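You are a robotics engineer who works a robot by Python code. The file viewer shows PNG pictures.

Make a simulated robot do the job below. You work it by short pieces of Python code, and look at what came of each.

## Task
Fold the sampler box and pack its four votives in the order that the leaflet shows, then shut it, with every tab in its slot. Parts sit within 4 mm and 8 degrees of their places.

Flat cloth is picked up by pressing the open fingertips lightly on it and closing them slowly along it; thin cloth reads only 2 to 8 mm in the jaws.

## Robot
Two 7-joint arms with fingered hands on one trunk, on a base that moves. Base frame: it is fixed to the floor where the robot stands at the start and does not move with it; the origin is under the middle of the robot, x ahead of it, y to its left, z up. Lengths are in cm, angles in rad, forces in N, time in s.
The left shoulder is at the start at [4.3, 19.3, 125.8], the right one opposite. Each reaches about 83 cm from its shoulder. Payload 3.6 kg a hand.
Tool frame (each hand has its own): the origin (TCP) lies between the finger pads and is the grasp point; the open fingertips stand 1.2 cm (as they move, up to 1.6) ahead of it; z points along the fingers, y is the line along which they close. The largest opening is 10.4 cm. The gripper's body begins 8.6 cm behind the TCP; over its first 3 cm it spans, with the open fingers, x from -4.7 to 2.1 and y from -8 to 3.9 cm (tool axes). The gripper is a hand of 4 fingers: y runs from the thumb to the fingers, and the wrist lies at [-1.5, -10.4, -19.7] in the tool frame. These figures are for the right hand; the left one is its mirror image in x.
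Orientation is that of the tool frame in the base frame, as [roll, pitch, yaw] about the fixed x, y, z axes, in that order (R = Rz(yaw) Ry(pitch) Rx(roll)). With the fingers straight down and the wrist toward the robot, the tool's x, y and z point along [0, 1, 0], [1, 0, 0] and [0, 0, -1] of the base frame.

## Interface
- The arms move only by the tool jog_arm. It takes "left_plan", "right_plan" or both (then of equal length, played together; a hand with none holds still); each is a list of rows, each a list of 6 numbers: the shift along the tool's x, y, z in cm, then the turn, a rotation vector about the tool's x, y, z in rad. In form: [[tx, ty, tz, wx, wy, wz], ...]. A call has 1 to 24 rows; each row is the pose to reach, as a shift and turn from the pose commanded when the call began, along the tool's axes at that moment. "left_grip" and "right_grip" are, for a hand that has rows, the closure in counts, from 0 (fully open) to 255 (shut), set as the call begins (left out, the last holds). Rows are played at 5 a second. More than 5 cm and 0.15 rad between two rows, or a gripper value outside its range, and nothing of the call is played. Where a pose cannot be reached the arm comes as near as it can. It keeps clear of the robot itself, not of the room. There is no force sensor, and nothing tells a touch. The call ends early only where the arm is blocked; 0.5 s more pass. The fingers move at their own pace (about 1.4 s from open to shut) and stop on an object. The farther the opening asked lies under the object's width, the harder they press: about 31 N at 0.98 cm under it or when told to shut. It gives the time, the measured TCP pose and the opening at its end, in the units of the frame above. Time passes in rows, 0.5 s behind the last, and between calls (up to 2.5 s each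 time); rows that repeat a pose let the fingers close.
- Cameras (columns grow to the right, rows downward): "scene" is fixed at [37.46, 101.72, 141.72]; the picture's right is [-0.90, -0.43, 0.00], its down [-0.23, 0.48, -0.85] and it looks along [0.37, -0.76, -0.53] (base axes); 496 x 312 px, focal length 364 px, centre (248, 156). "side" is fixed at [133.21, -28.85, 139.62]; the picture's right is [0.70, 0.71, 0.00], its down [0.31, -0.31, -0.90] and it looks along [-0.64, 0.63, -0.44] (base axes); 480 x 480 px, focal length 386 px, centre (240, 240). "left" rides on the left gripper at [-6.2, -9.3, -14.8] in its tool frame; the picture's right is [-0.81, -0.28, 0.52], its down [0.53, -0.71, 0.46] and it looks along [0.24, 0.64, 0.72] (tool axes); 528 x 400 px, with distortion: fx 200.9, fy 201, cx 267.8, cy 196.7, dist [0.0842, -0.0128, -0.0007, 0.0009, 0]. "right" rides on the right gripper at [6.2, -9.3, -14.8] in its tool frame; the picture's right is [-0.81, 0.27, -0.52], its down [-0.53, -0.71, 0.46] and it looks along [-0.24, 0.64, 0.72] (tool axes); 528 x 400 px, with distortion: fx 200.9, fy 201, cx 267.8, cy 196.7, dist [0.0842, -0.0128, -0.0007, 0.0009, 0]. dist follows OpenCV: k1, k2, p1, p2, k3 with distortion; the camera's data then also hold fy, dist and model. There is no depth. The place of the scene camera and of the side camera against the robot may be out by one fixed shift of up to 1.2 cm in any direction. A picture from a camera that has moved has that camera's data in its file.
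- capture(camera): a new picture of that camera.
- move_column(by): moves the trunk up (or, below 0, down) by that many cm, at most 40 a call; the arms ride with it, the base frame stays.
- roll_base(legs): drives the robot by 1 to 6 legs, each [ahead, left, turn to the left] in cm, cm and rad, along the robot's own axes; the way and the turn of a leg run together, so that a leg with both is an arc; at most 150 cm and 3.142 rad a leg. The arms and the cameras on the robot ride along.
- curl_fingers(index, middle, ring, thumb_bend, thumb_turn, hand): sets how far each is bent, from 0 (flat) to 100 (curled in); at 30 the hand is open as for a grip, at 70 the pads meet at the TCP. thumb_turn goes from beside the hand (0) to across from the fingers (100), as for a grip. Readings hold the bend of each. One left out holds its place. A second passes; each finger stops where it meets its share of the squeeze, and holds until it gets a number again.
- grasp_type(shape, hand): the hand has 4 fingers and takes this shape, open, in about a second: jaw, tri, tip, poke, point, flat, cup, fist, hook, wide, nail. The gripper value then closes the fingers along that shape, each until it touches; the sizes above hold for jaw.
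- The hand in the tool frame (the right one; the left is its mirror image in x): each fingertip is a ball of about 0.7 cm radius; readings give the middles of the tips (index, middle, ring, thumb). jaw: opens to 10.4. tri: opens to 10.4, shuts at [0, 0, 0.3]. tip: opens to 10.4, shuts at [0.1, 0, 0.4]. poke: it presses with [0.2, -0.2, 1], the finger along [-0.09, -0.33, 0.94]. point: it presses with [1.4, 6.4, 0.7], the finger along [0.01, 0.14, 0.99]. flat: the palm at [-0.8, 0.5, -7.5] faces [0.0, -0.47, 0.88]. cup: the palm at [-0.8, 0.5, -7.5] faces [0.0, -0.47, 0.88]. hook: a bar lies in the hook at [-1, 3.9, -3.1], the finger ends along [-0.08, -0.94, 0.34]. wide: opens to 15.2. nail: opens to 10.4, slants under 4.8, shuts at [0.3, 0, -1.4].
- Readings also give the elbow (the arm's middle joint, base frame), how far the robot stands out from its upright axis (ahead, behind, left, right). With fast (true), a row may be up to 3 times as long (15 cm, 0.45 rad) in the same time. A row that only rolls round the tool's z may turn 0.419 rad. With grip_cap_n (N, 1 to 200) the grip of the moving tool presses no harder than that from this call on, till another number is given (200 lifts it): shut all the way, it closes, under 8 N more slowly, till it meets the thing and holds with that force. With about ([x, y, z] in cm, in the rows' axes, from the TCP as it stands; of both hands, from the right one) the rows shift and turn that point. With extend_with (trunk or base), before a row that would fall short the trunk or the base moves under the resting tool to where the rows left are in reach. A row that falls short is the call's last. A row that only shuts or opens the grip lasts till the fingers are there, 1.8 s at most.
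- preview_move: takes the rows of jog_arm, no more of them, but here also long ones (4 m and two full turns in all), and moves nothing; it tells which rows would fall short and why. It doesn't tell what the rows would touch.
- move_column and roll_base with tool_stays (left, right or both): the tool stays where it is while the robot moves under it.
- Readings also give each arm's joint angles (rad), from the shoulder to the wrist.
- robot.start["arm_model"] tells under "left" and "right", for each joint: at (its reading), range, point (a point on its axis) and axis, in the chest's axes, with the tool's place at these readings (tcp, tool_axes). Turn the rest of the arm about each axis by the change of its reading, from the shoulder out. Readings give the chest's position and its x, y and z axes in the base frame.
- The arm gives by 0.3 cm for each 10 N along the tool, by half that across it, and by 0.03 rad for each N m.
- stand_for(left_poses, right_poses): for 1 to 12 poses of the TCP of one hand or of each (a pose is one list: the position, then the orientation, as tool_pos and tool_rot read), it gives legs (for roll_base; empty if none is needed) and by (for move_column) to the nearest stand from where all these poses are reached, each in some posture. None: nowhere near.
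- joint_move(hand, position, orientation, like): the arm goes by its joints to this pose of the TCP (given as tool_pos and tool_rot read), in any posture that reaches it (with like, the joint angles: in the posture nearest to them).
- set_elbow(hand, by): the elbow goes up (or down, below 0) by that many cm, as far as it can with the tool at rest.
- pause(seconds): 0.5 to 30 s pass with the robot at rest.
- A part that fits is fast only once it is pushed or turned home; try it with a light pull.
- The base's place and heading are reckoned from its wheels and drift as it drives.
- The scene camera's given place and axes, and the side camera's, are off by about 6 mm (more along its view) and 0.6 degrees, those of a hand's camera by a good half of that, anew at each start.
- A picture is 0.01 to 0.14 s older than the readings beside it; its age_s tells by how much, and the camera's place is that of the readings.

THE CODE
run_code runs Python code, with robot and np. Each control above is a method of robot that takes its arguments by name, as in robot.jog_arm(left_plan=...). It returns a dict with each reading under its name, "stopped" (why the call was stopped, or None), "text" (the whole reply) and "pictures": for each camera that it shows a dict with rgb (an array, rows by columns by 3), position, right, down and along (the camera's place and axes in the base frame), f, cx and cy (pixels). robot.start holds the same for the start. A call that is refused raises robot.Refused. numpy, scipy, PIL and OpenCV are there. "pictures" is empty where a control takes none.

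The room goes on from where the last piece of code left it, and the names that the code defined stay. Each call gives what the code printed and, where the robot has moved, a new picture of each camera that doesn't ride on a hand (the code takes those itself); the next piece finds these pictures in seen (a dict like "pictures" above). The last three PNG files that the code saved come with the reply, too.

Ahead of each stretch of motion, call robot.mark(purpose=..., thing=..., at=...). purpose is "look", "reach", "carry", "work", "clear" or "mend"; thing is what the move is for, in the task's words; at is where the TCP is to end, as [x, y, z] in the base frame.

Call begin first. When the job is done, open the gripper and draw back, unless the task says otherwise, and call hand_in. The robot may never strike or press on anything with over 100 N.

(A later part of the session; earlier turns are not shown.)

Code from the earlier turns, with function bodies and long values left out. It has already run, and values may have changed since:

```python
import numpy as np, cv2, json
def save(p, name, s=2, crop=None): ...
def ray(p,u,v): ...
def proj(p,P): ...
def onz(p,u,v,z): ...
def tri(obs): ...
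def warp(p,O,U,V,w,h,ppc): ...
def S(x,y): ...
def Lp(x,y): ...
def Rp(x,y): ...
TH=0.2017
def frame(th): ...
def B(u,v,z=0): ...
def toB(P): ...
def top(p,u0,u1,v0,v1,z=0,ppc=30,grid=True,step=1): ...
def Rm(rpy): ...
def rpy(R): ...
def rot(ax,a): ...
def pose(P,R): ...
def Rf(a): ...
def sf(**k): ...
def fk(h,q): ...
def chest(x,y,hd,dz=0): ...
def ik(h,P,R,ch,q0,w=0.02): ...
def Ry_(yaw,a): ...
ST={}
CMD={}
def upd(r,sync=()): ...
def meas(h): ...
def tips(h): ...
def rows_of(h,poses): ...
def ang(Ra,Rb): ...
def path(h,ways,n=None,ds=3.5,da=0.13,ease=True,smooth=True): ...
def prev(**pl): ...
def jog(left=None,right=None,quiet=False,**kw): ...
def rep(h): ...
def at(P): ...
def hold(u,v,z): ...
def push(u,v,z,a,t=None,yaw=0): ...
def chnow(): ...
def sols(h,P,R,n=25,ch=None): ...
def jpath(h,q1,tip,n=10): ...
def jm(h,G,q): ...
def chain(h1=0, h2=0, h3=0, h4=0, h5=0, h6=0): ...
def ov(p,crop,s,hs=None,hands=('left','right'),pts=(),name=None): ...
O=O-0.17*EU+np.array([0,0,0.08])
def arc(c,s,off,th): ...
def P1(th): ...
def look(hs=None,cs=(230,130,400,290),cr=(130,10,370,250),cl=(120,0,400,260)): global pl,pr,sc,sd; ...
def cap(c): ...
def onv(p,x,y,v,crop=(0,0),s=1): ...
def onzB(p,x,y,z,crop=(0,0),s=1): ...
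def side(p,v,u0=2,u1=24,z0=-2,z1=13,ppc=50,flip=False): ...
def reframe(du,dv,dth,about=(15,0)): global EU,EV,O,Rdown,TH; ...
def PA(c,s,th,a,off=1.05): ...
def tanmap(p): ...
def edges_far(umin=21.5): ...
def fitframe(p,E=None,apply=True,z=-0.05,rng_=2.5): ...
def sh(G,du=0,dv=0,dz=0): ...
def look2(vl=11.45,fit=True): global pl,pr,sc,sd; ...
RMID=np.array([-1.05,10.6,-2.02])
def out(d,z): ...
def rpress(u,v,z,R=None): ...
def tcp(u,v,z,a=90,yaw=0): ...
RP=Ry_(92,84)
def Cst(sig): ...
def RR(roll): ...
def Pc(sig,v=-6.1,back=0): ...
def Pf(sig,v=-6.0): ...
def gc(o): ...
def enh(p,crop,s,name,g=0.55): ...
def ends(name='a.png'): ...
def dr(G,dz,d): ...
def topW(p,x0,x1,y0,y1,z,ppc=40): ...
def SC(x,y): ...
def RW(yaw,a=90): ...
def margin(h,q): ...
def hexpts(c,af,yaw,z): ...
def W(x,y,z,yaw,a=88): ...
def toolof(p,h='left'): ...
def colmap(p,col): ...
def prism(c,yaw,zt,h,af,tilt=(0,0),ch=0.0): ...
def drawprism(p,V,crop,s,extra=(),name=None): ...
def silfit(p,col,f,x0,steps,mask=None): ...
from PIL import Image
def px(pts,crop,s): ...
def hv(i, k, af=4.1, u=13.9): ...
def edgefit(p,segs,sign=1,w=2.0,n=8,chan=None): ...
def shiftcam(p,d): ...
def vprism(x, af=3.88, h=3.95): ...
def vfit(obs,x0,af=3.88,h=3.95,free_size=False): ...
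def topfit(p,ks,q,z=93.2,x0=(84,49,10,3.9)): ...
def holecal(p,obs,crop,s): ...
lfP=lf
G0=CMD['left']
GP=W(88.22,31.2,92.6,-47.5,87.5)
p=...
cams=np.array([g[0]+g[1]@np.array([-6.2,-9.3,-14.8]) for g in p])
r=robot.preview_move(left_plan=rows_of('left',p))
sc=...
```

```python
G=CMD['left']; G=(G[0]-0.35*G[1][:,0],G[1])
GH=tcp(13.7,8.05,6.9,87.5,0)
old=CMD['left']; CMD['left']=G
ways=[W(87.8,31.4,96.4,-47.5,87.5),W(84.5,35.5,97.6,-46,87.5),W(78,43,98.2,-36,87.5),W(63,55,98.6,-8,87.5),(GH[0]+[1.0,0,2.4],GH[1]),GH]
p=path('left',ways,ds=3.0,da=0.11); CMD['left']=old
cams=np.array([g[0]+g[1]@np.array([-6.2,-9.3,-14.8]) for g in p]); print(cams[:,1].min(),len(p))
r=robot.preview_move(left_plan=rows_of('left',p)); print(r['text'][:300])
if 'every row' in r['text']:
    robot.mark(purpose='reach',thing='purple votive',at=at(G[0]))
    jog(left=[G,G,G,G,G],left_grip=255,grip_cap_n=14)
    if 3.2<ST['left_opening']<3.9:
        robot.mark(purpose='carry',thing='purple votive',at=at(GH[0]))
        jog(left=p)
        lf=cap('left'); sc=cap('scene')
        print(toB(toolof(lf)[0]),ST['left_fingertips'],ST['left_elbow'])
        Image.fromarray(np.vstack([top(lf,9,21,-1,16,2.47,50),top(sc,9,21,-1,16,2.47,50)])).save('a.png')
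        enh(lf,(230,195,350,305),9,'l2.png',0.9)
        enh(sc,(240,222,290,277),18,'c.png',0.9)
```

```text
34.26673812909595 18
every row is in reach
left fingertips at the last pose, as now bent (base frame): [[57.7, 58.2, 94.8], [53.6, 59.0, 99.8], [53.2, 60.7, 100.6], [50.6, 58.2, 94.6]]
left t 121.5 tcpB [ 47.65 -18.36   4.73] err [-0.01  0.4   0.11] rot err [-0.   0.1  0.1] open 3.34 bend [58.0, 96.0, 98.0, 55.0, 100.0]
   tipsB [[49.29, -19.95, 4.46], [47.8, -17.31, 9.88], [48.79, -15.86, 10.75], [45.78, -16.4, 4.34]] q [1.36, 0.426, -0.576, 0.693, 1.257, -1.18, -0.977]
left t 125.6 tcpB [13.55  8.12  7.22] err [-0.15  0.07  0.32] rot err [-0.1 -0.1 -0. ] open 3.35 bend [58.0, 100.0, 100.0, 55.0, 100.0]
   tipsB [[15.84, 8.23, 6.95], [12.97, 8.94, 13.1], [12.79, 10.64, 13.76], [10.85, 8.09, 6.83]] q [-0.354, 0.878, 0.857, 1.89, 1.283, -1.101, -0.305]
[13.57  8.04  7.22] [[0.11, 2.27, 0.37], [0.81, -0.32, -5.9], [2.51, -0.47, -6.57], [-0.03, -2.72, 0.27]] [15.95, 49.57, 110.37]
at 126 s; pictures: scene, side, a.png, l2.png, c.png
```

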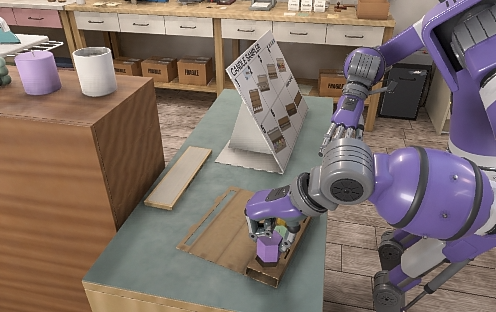

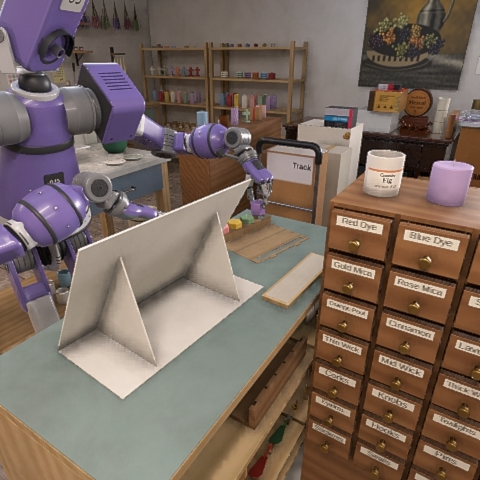

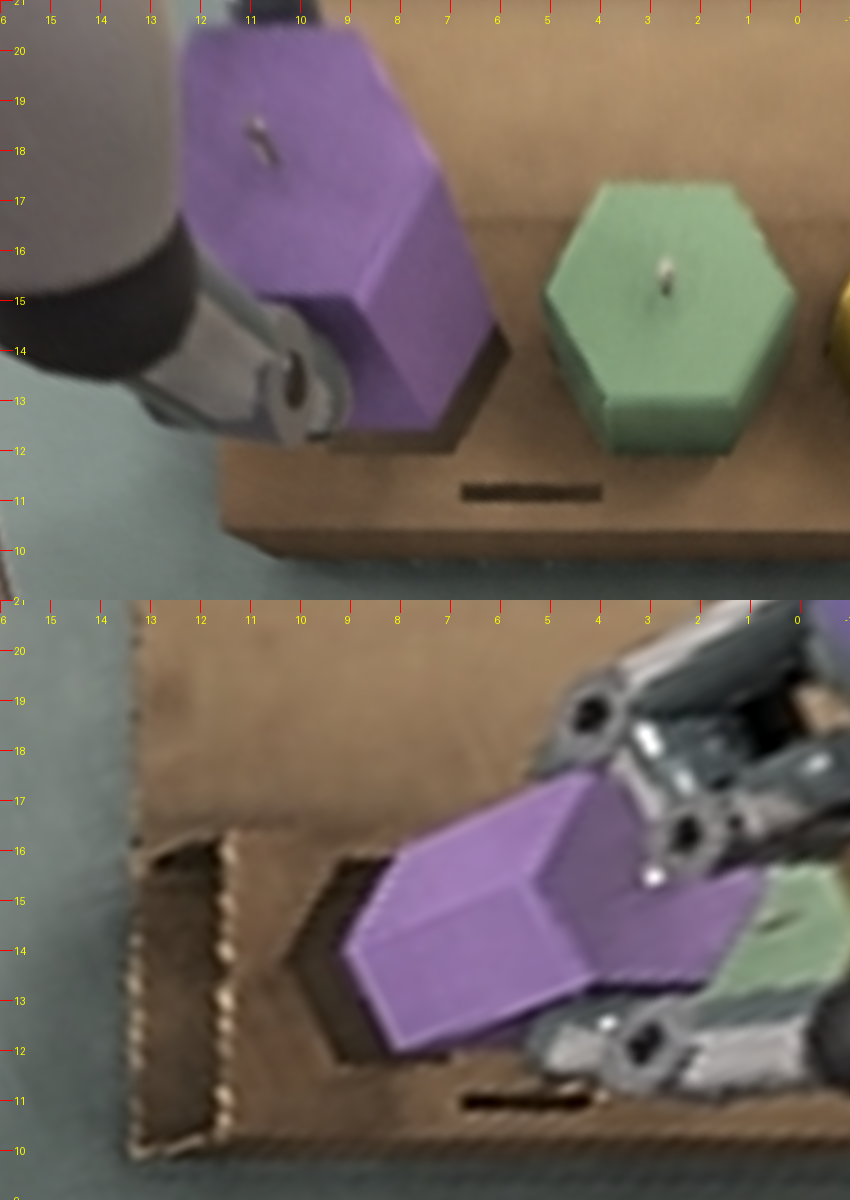

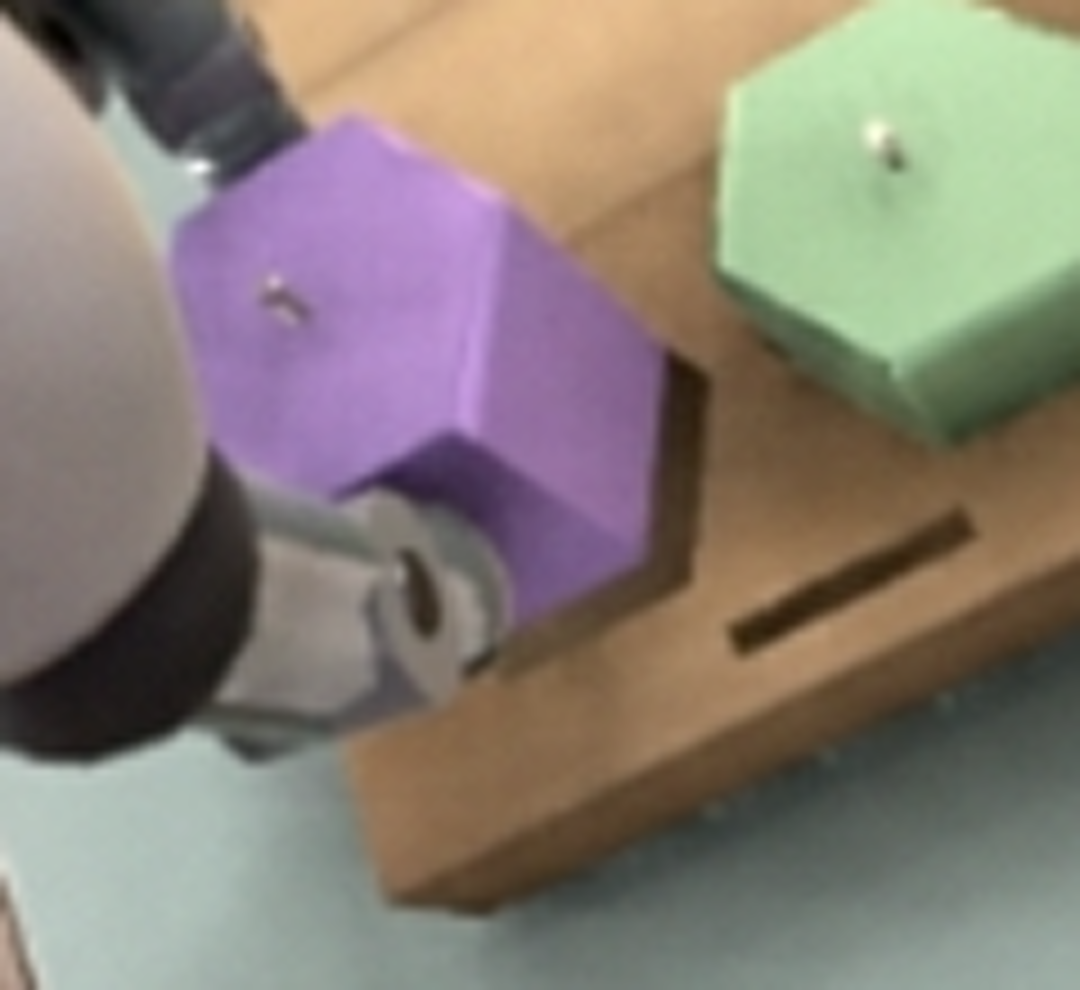

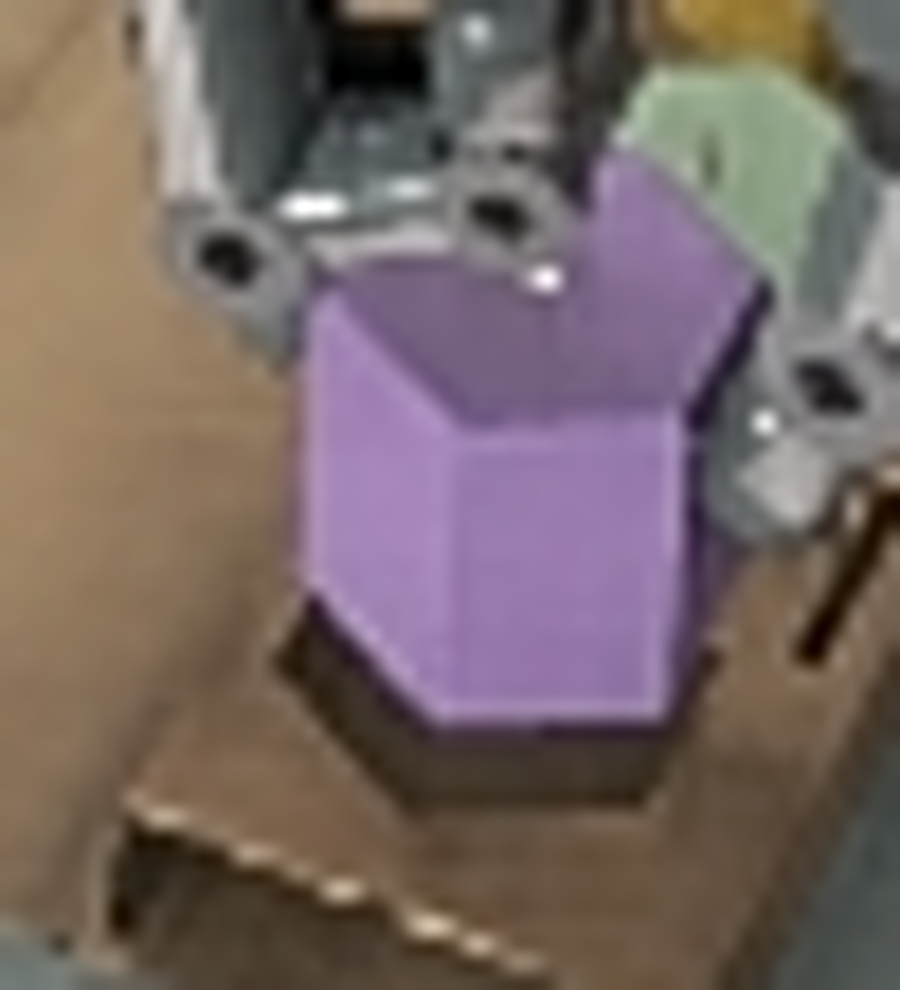

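```python
lfc=holecal(lf,[((3,4),(710,376)),((3,3),(693,582))],(230,195),9)
scc=holecal(sc,[((3,0),(274,662)),((3,1),(412,810)),((3,2),(645,806)),((3,3),(725,655))],(240,222),18)
obs=[(lfc,[5,4,3,10,9,12],px([(350,112),(508,203),(468,432),(668,347),(645,558),(305,322)],(230,195),9),1),
     (scc,[0,1,2,3,6,7,8],px([(318,298),(460,428),(682,415),(765,280),(303,585),(438,725),(668,720)],(240,222),18),1.5)]
x,r=vfit(obs,[13.9,8.1,3.8,0,0,0],3.93,3.97); print(np.round(x,2),np.round(r,1))
```

```text
[[-0.07, -0.04], [-0.09, -0.01]]
[[0.15, 0.15], [0.13, 0.22], [0.13, 0.09], [0.11, -0.12]]
[13.7   8.09  3.76  0.97 -0.41 -0.85] [ 0.1  0.6 -0.6 -0.   0.2  0.  -0.5  0.5  0.1 -0.   0.8 -0.2 -0.6 -0.5
 -0.7  0.5  0.5  0.5  0.6 -0.9 -0.1 -0.2 -0.1  0.1 -0.2 -0.5]
at 126 s; pictures: none, as the robot has not moved
```

```python
G0=CMD['left']
robot.mark(purpose='carry',thing='purple votive',at=at(sh(G0,0.3,0,-3.25)[0]))
jog(left=[sh(G0,du,0.0,d) for du,d in((0.22,-0.5),(0.23,-1.05),(0.25,-1.55),(0.27,-2.2),(0.3,-2.85),(0.3,-3.25))])
lf=cap('left'); sc=cap('scene')
Image.fromarray(np.vstack([top(lf,9,19,-1,14,2.47,60),top(sc,9,19,-1,14,2.47,60)])).save('a.png')
print(RMID, ST['right_fingertips'],ST['right_bend'])
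```

```text
left t 127.1 tcpB [14.    8.23  4.03] err [0.   0.18 0.38] rot err [-0.1 -0.1 -0. ] open 3.35 bend [58.0, 100.0, 100.0, 55.0, 100.0]
   tipsB [[16.29, 8.34, 3.76], [13.42, 9.06, 9.91], [13.24, 10.76, 10.57], [11.3, 8.2, 3.64]] q [-0.325, 0.86, 0.761, 1.833, 1.257, -1.026, -0.347]
[-1.05 10.6  -2.02] [[1.08, 9.9, -2.78], [-1.05, 10.58, -1.94], [-3.26, 9.68, -2.44], [4.06, 5.67, -4.71]] [0.0, 0.0, 0.0, 71.0, 0.0]
at 127 s; pictures: scene, side, a.png
```

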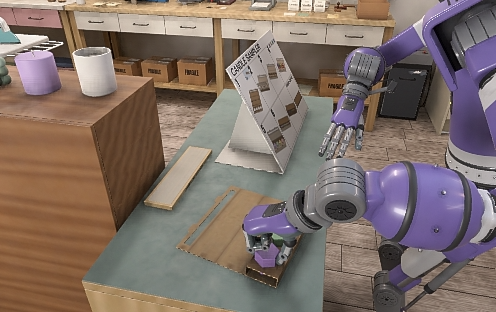

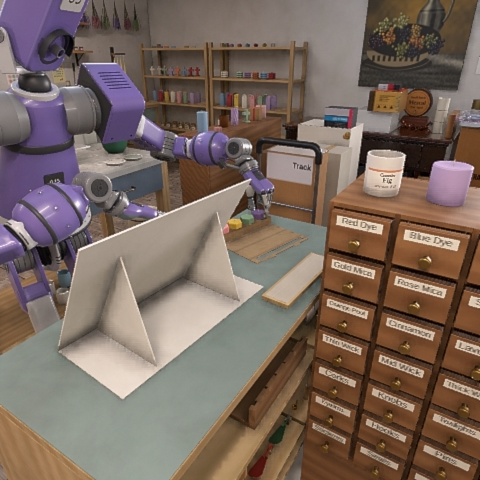

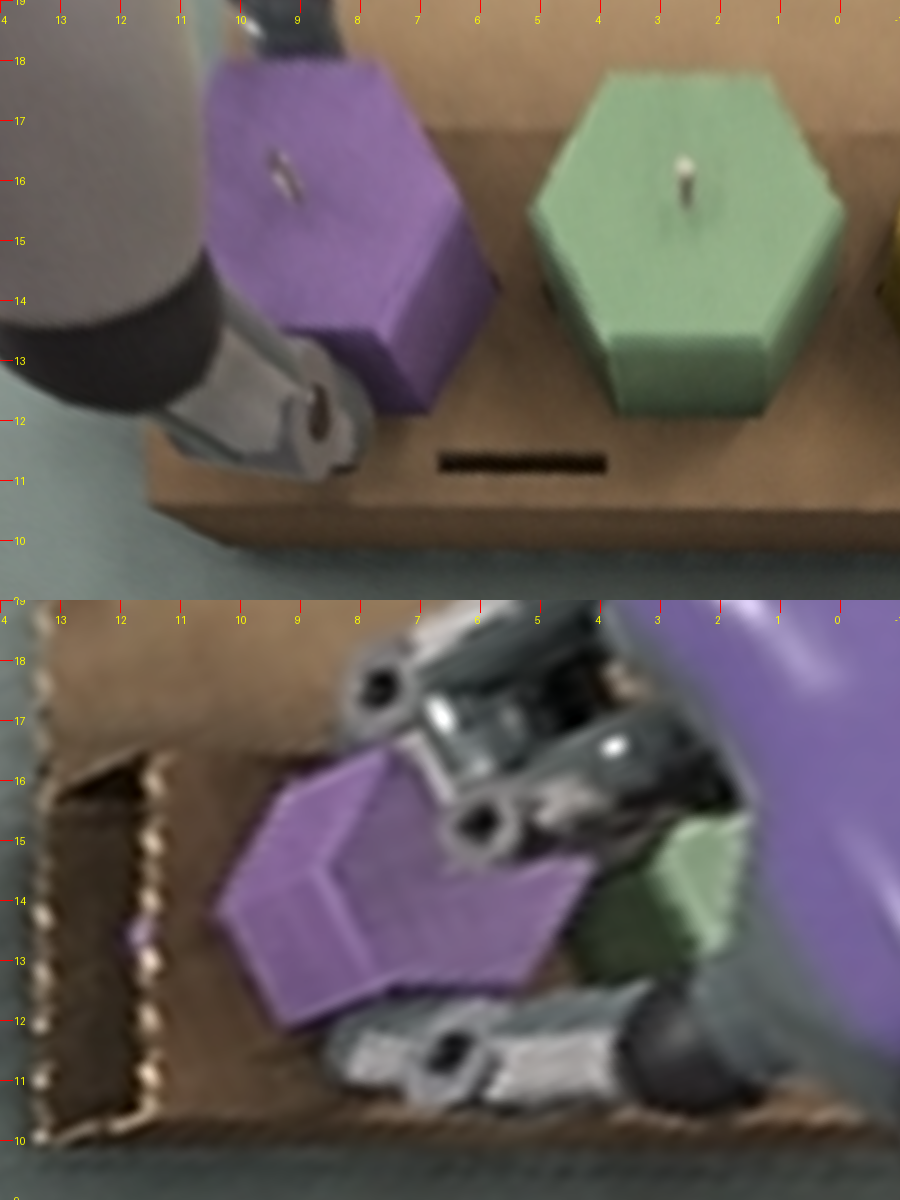

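```python
print(np.round(RP,2)); print(np.round(Ry_(85,84),2))
RI=np.array([1.08,9.9,-2.78])
RR=Ry_(85,84)
def rix(u,v,z,R=None):
    R=RR if R is None else R
    return (B(u,v,z)-R@RI,R)
G0=CMD['left']
GN=tcp(31.6,-0.5,4.0,90,0)
pl=path('left',[sh(G0,0,0,3.5),tcp(20,5,8.2,89,0),tcp(30,0,6.5,90,0),GN],ds=3.4)
pr=path('right',[rix(15.0,-12.5,6.5)],n=len(pl))
prev(left=pl,right=pr); print(len(pl))
prev(right=[rix(15.3,-11,2.6)])
prev(left=[tcp(31.8,-0.5,0.5,90,0),tcp(29,-0.5,7,65,0),tcp(25.5,-0.5,11,45,0)])
```

```text
[[-1.   -0.09 -0.01]
 [-0.09  0.99  0.1 ]
 [ 0.    0.1  -0.99]]
[[-1.    0.09  0.01]
 [ 0.1   0.99  0.1 ]
 [ 0.    0.1  -0.99]]
every row is in reach
left fingertips at the last pose, as now bent (base frame): [[74.2, 49.6, 91.7], [71.7, 50.3, 98.0], [71.6, 52.0, 98.7], [69.3, 49.5, 91.8]]
right fingertips at the last pose, as now bent (base frame): [[55.3, 37.5, 94.6], [57.7, 38.1, 93.7], [59.8, 36.9, 94.1], [52.1, 33.3, 96.0]]
9
every row is in reach
right fingertips at the last pose, as now bent (base frame): [[55.7, 39.0, 90.7], [58.0, 39.6, 89.8], [60.1, 38.4, 90.2], [52.4, 34.9, 92.1]]
every row is in reach
left fingertips at the last pose, as now bent (base frame): [[67.7, 49.6, 100.4], [61.5, 50.4, 103.1], [61.0, 52.1, 103.5], [64.2, 49.6, 97.0]]
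at 127 s; pictures: scene, side
```

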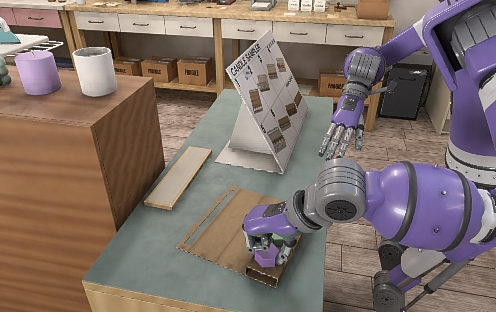

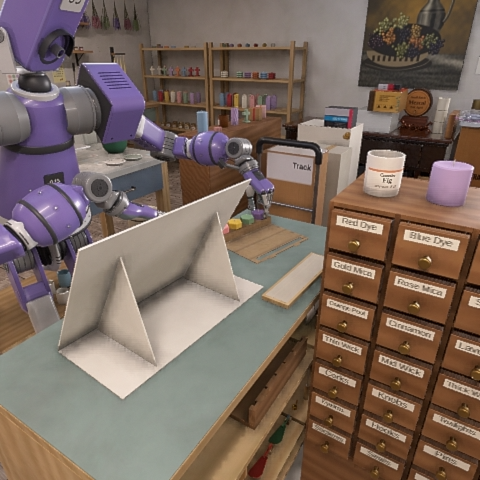

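```python
robot.mark(purpose='clear',thing='purple votive',at=at(sh(G0,0,0,3.5)[0]))
jog(left=[G0],left_grip=125,quiet=True); print(ST['left_opening'])
robot.mark(purpose='reach',thing='window flap of the box',at=at(GN[0]))
jog(left=pl,right=pr,quiet=True)
r=upd(robot.grasp_type(shape='nail',hand='left'))
r=upd(robot.curl_fingers(middle=100,ring=100,hand='right'))
rep('left'); rep('right'); print(ST['left_fingertips'],ST['right_fingertips'])
lf=cap('left'); sc=cap('scene'); rt=cap('right')
fitframe(sc,apply=False)
save(lf,'l.png',2); save(rt,'r.png',2); ov(sc,(170,130,370,300),5,name='sc.png');
```

```text
5.37
left t 133.1 tcpB [31.36 -0.28  4.24] err [-0.24  0.22  0.24] rot err [ 0.1 -0.1 -0. ] open 9.72 bend [31.0, 93.0, 95.0, 30.0, 97.0]
   tipsB [[37.26, -0.31, 4.0], [30.96, 0.6, 8.96], [30.76, 2.12, 9.85], [25.35, -0.28, 3.99]] q [0.569, 1.066, -0.229, 1.634, 1.004, -1.002, 0.133]
right t 133.1 tcpB [ 15.25 -22.03   2.77] err [0.   0.09 0.07] rot err [-0.1 -0.1  0. ] open 4.02 bend [0.0, 15.0, 18.0, 74.0, 6.0]
   tipsB [[15.0, -12.41, 6.56], [17.08, -13.79, 3.74], [19.53, -14.8, 4.22], [11.65, -16.54, 8.04]] q [1.159, 0.106, -1.356, 1.754, 0.81, -1.033, 0.065]
[[-0.03, 5.9, 0.26], [0.89, -0.38, -4.72], [2.41, -0.58, -5.61], [0.0, -6.01, 0.23]] [[1.08, 9.9, -2.78], [-1.11, 8.42, -0.1], [-3.64, 7.68, -0.66], [4.06, 5.67, -4.71]]
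fit [ 0.01 -0.03 -0.01] -0.176
at 133 s; pictures: scene, side, l.png, r.png, sc.png
```

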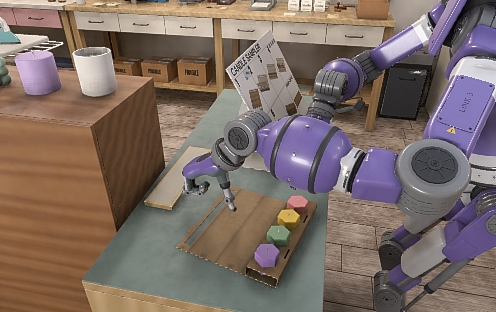

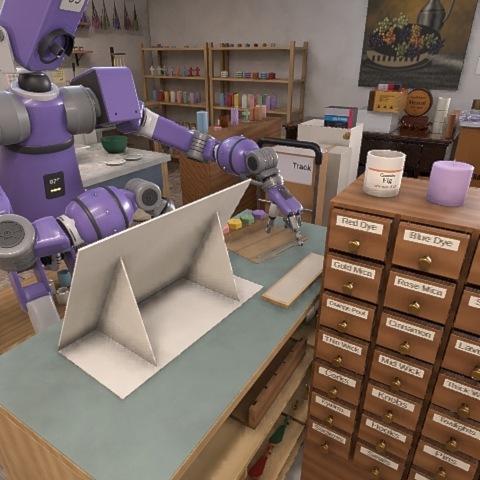

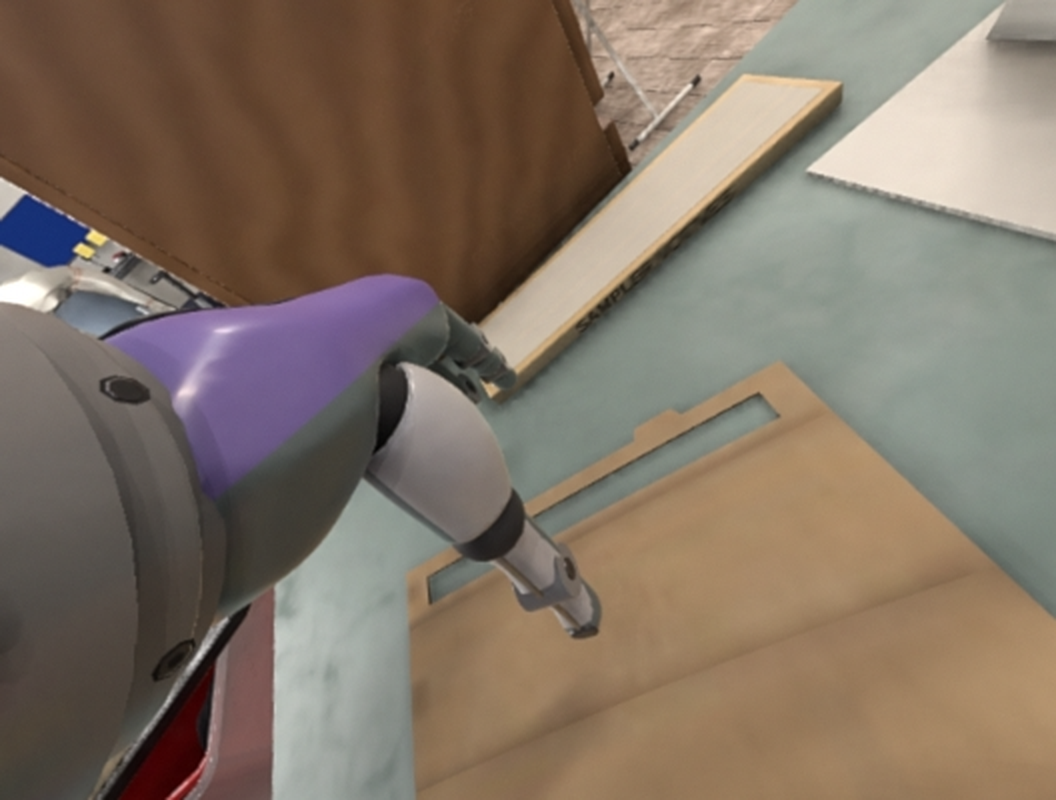

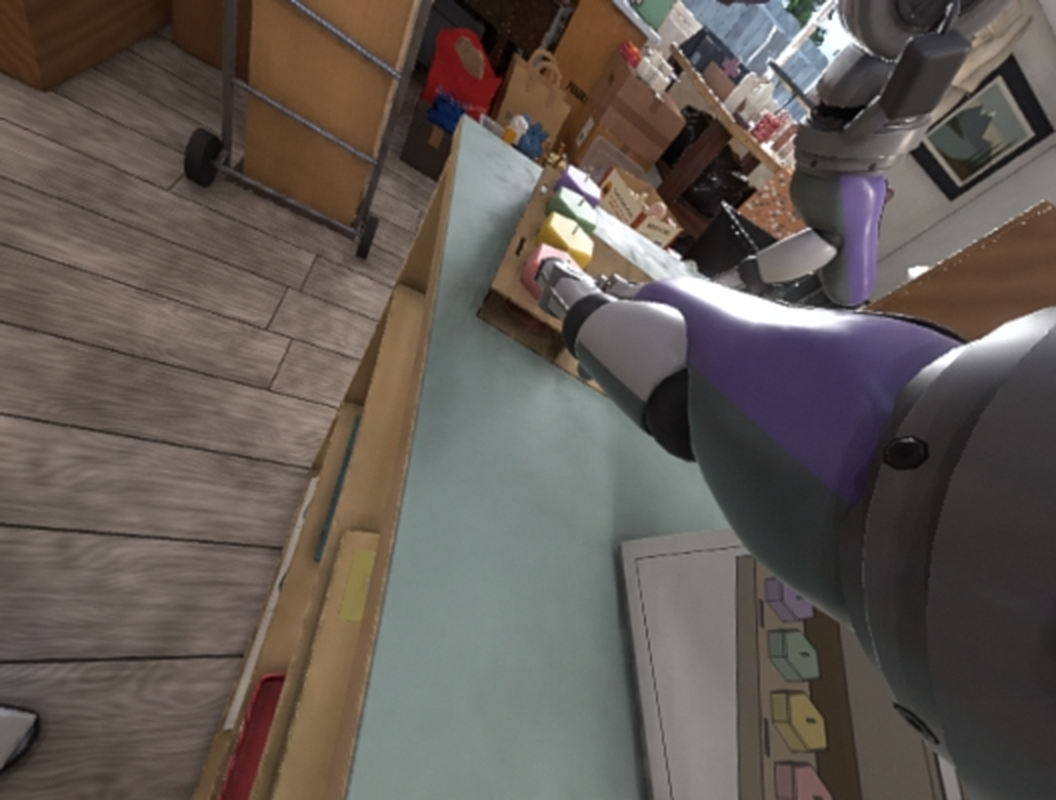

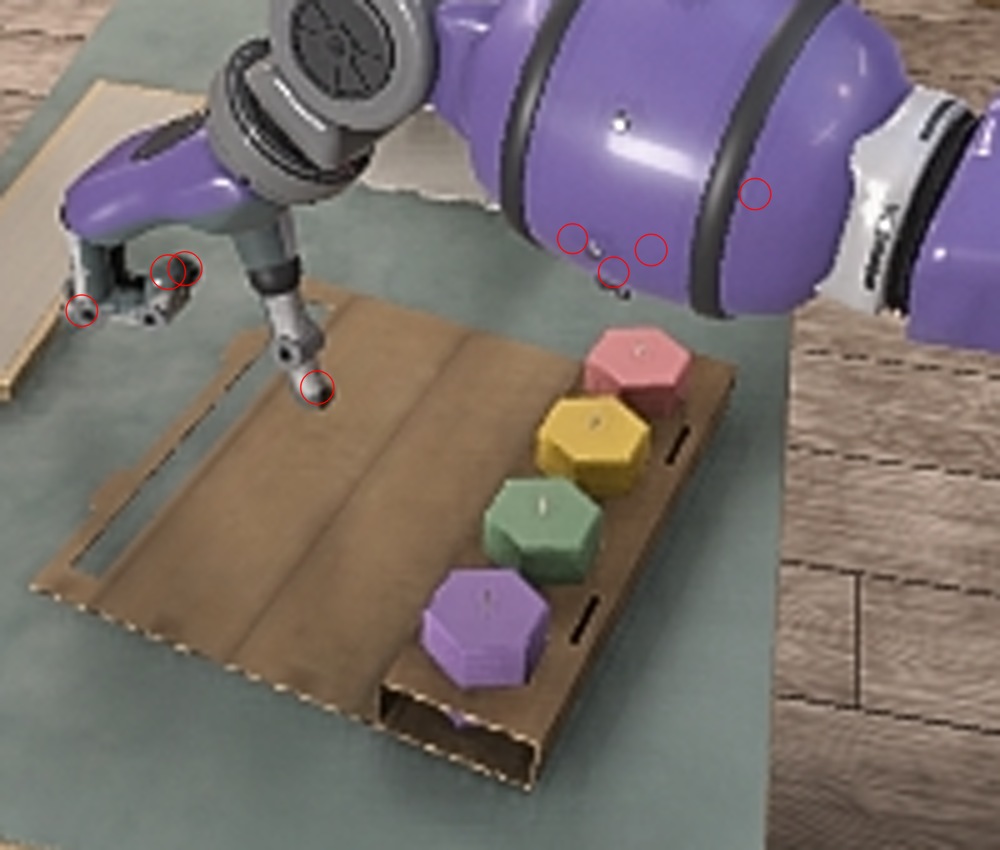

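```python
r=robot.capture(camera='right'); print(r['text'][:1500]); 
print({k:v for k,v in r.items() if k not in('pictures','text')})
lf=cap('left'); print(toB(toolof(lf)[0]))
Image.fromarray(np.vstack([top(lf,27,35,-13,13,0,45),top(cap('scene'),27,35,-13,13,0,45)])).save('a.png')
```

```text
taken
{'stopped': None, 'taken': ''}
[31.4  -0.36  4.13]
at 136 s; pictures: a.png
```

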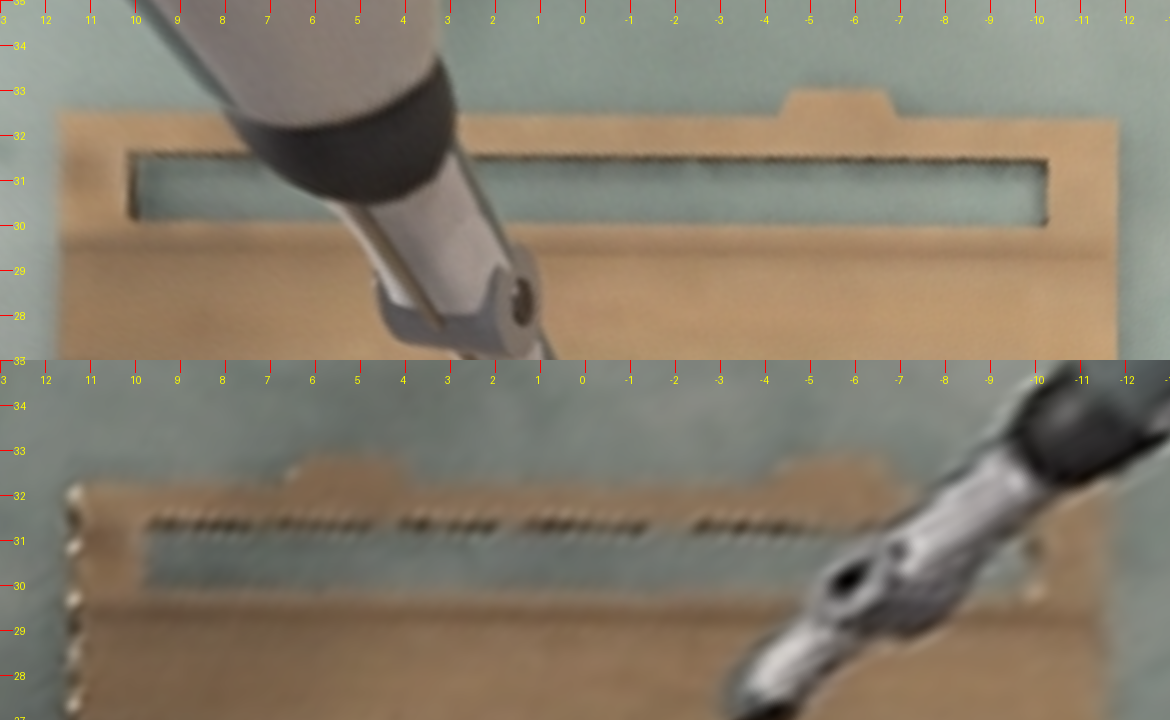

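```python
GN=tcp(31.75,-0.6,1.6,90,0)
robot.mark(purpose='reach',thing='window flap of the box',at=at(GN[0]))
pl=path('left',[GN],n=6); pr=path('right',[rix(15.2,-11.3,4.8)],n=6)
jog(left=pl,right=pr,left_grip=gc(2.1))
print(ST['left_fingertips'],ST['right_fingertips'])
lf=cap('left'); sc=cap('scene'); rt=cap('right'); sd=cap('side')
ov(lf,(200,170,360,320),6,name='l.png'); ov(rt,(210,70,370,220),6,name='r.png'); ov(sc,(170,150,330,260),7,name='sc.png');
```

```text
left t 137.6 tcpB [31.82 -0.32  1.85] err [0.07 0.28 0.25] rot err [ 0.1 -0.1 -0. ] open 2.6 bend [72.0, 93.0, 95.0, 50.0, 100.0]
   tipsB [[33.59, -0.69, 3.23], [31.41, 0.54, 6.67], [31.22, 2.09, 7.46], [29.46, -0.48, 3.28]] q [0.571, 1.025, -0.255, 1.581, 0.977, -0.96, 0.106]
right t 137.6 tcpB [ 15.33 -20.88   1.01] err [-0.12  0.04  0.01] rot err [-0.1 -0.1  0. ] open 4.02 bend [0.0, 85.0, 86.0, 33.0, 31.0]
   tipsB [[15.08, -11.26, 4.8], [16.13, -23.34, 3.29], [17.39, -23.82, 3.75], [11.73, -15.39, 6.28]] q [1.14, 0.07, -1.374, 1.676, 0.796, -0.99, 0.037]
[[-0.37, 1.78, -1.38], [0.86, -0.39, -4.82], [2.41, -0.58, -5.61], [-0.16, -2.35, -1.44]] [[1.08, 9.9, -2.78], [-1.02, -2.14, -2.51], [-2.31, -2.45, -3.01], [4.06, 5.67, -4.71]]
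at 138 s; pictures: scene, side, l.png, r.png, sc.png
```

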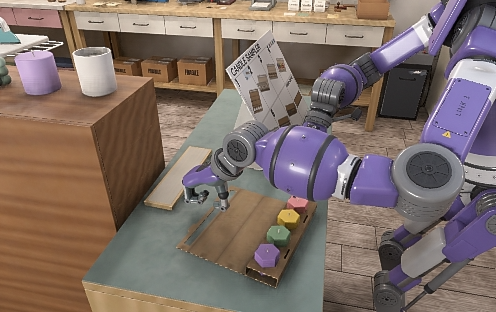

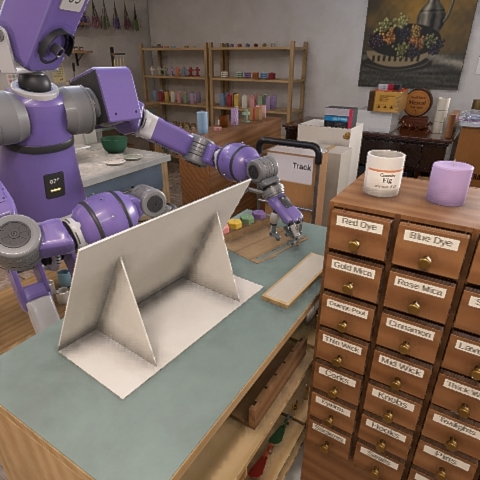

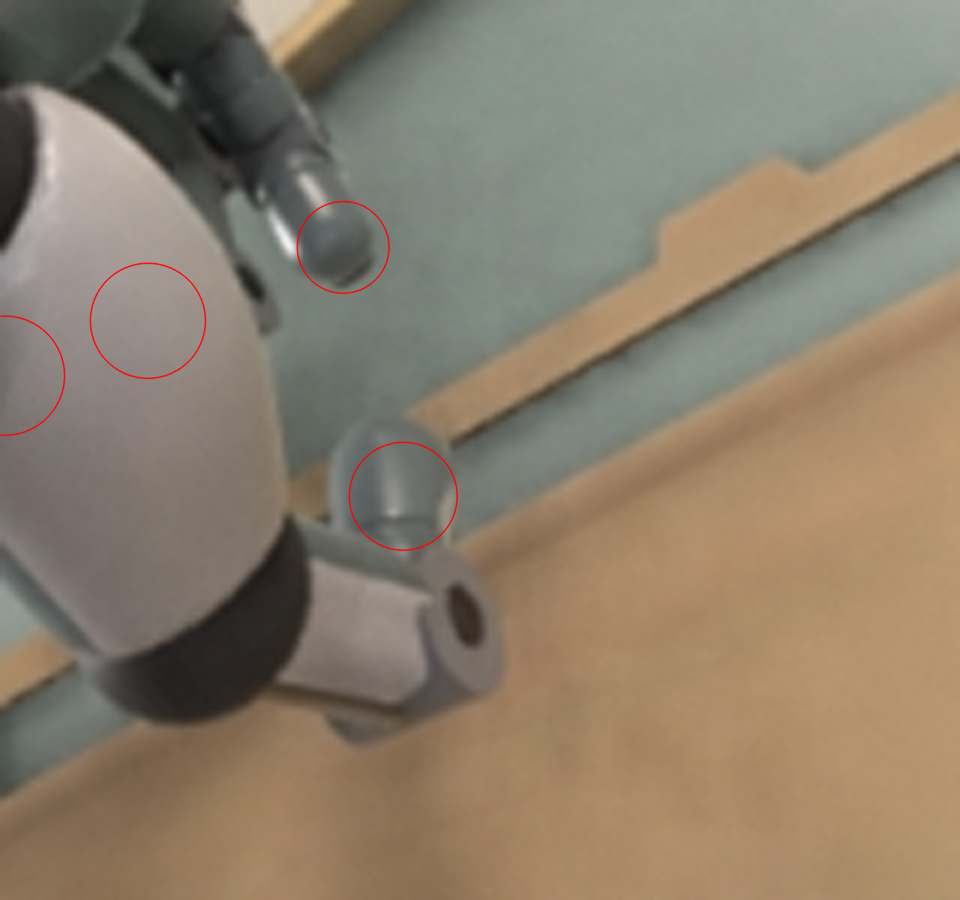

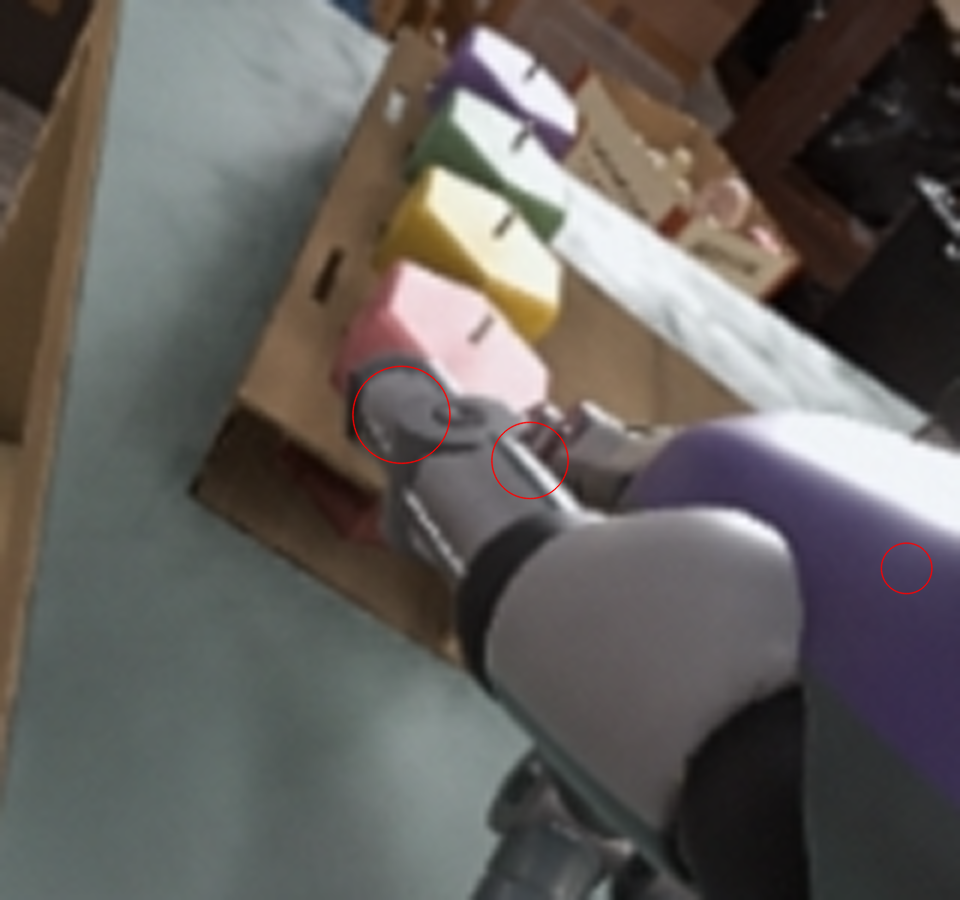

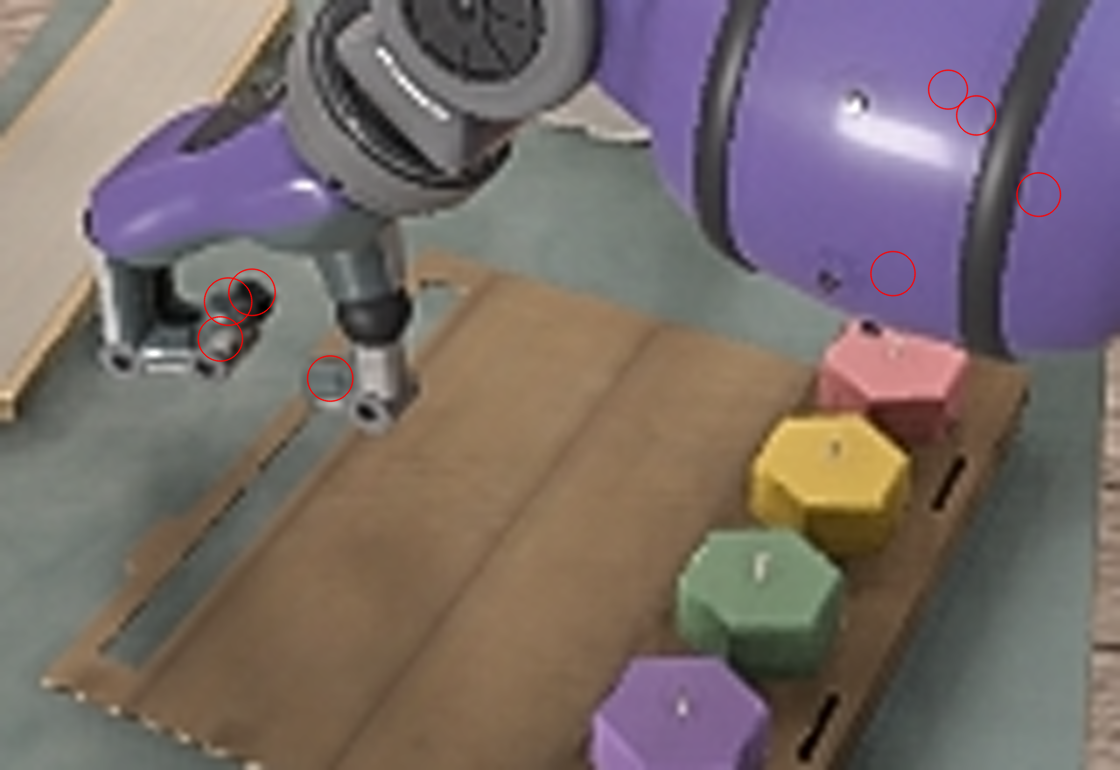

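```python
lf=cap('left'); sc=cap('scene'); sd=cap('side')
a=side(sc,-0.3,24,40,-2,10,60); b=side(sd,-0.3,24,40,-2,10,60)
Image.fromarray(a).save('a.png'); Image.fromarray(b).save('b.png')
enh(lf,(220,180,310,300),9,'l.png',0.8)
```

```text
at 138 s; pictures: a.png, b.png, l.png
```

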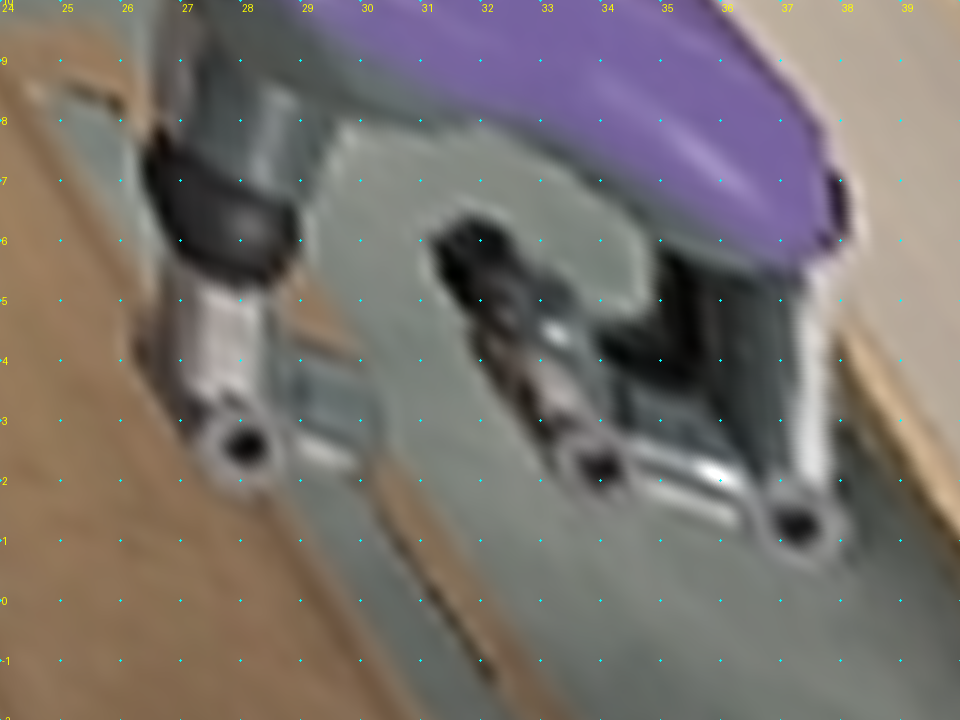

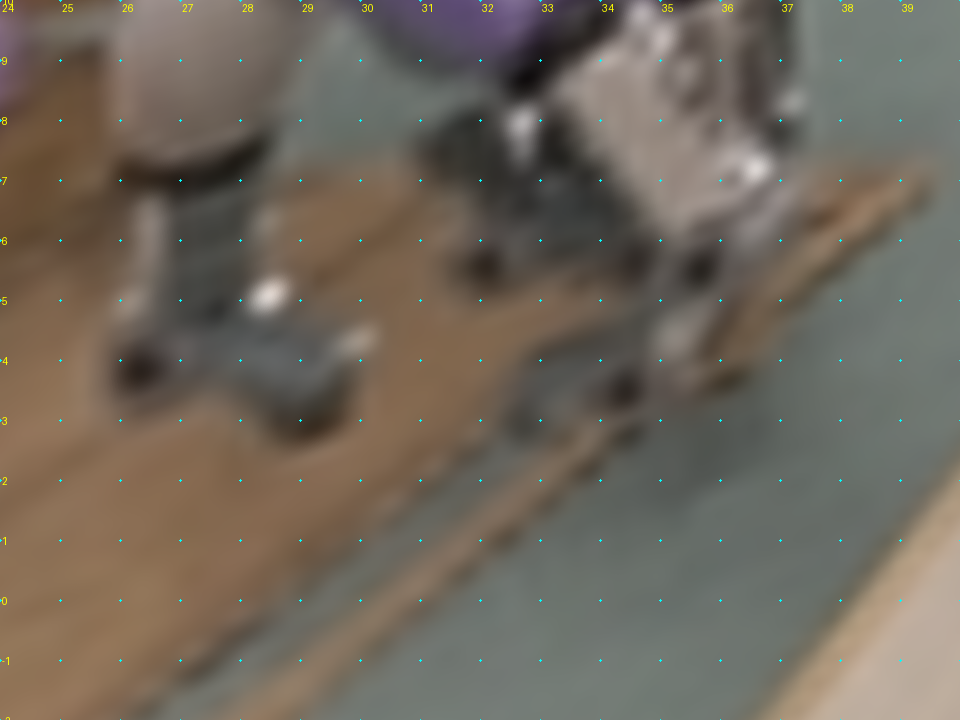

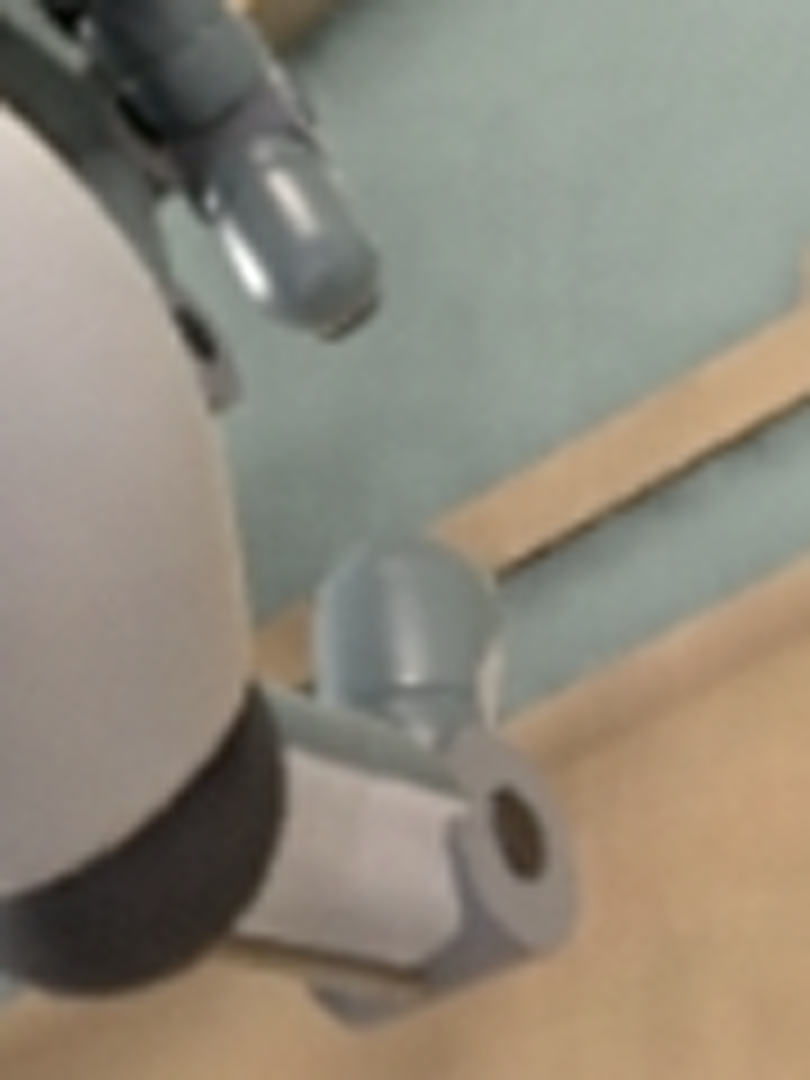

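```python
GN=tcp(32.1,-0.6,-1.2,91,0)
robot.mark(purpose='reach',thing='window flap of the box',at=at(GN[0]))
pl=[tcp(32.1,-0.6,z,91,0) for z in(1.2,0.5,-0.2,-0.7,-1.0,-1.2)]
pr=[rix(15.4,-10.95,z) for z in(4.3,3.7,3.3,3.0,2.8,2.65)]
jog(left=pl,right=pr,left_grip=gc(1.5))
print(ST['left_fingertips'],ST['right_fingertips'])
lf=cap('left'); sc=cap('scene'); rt=cap('right'); sd=cap('side')
enh(lf,(220,180,310,300),9,'l.png',0.8); ov(rt,(210,70,370,220),6,name='r.png'); ov(sc,(170,150,330,260),7,name='sc.png');
```

```text
left t 139.3 tcpB [32.05 -0.33 -0.83] err [-0.05  0.27  0.37] rot err [ 0.1 -0.3 -0. ] open 1.55 bend [74.0, 93.0, 95.0, 50.0, 100.0]
   tipsB [[33.43, -0.63, 0.64], [31.69, 0.52, 3.83], [31.39, 2.14, 4.6], [30.43, -0.65, 0.7]] q [0.597, 0.97, -0.291, 1.504, 0.955, -0.934, 0.066]
right t 139.3 tcpB [ 15.74 -20.56  -1.06] err [ 0.1  -0.    0.09] rot err [ 0.1 -0.1  0. ] open 4.02 bend [0.0, 90.0, 91.0, 34.0, 28.0]
   tipsB [[15.26, -10.69, 3.25], [16.44, -22.99, 2.43], [17.76, -23.47, 2.98], [12.14, -15.09, 4.22]] q [1.114, 0.058, -1.388, 1.607, 0.791, -0.934, -0.002]
[[-0.3, 1.37, -1.49], [0.85, -0.41, -4.65], [2.47, -0.72, -5.42], [-0.32, -1.63, -1.51]] [[1.34, 10.2, -3.24], [-0.91, -1.97, -3.72], [-2.27, -2.28, -4.3], [4.06, 5.67, -4.71]]
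at 139 s; pictures: scene, side, l.png, r.png, sc.png
```

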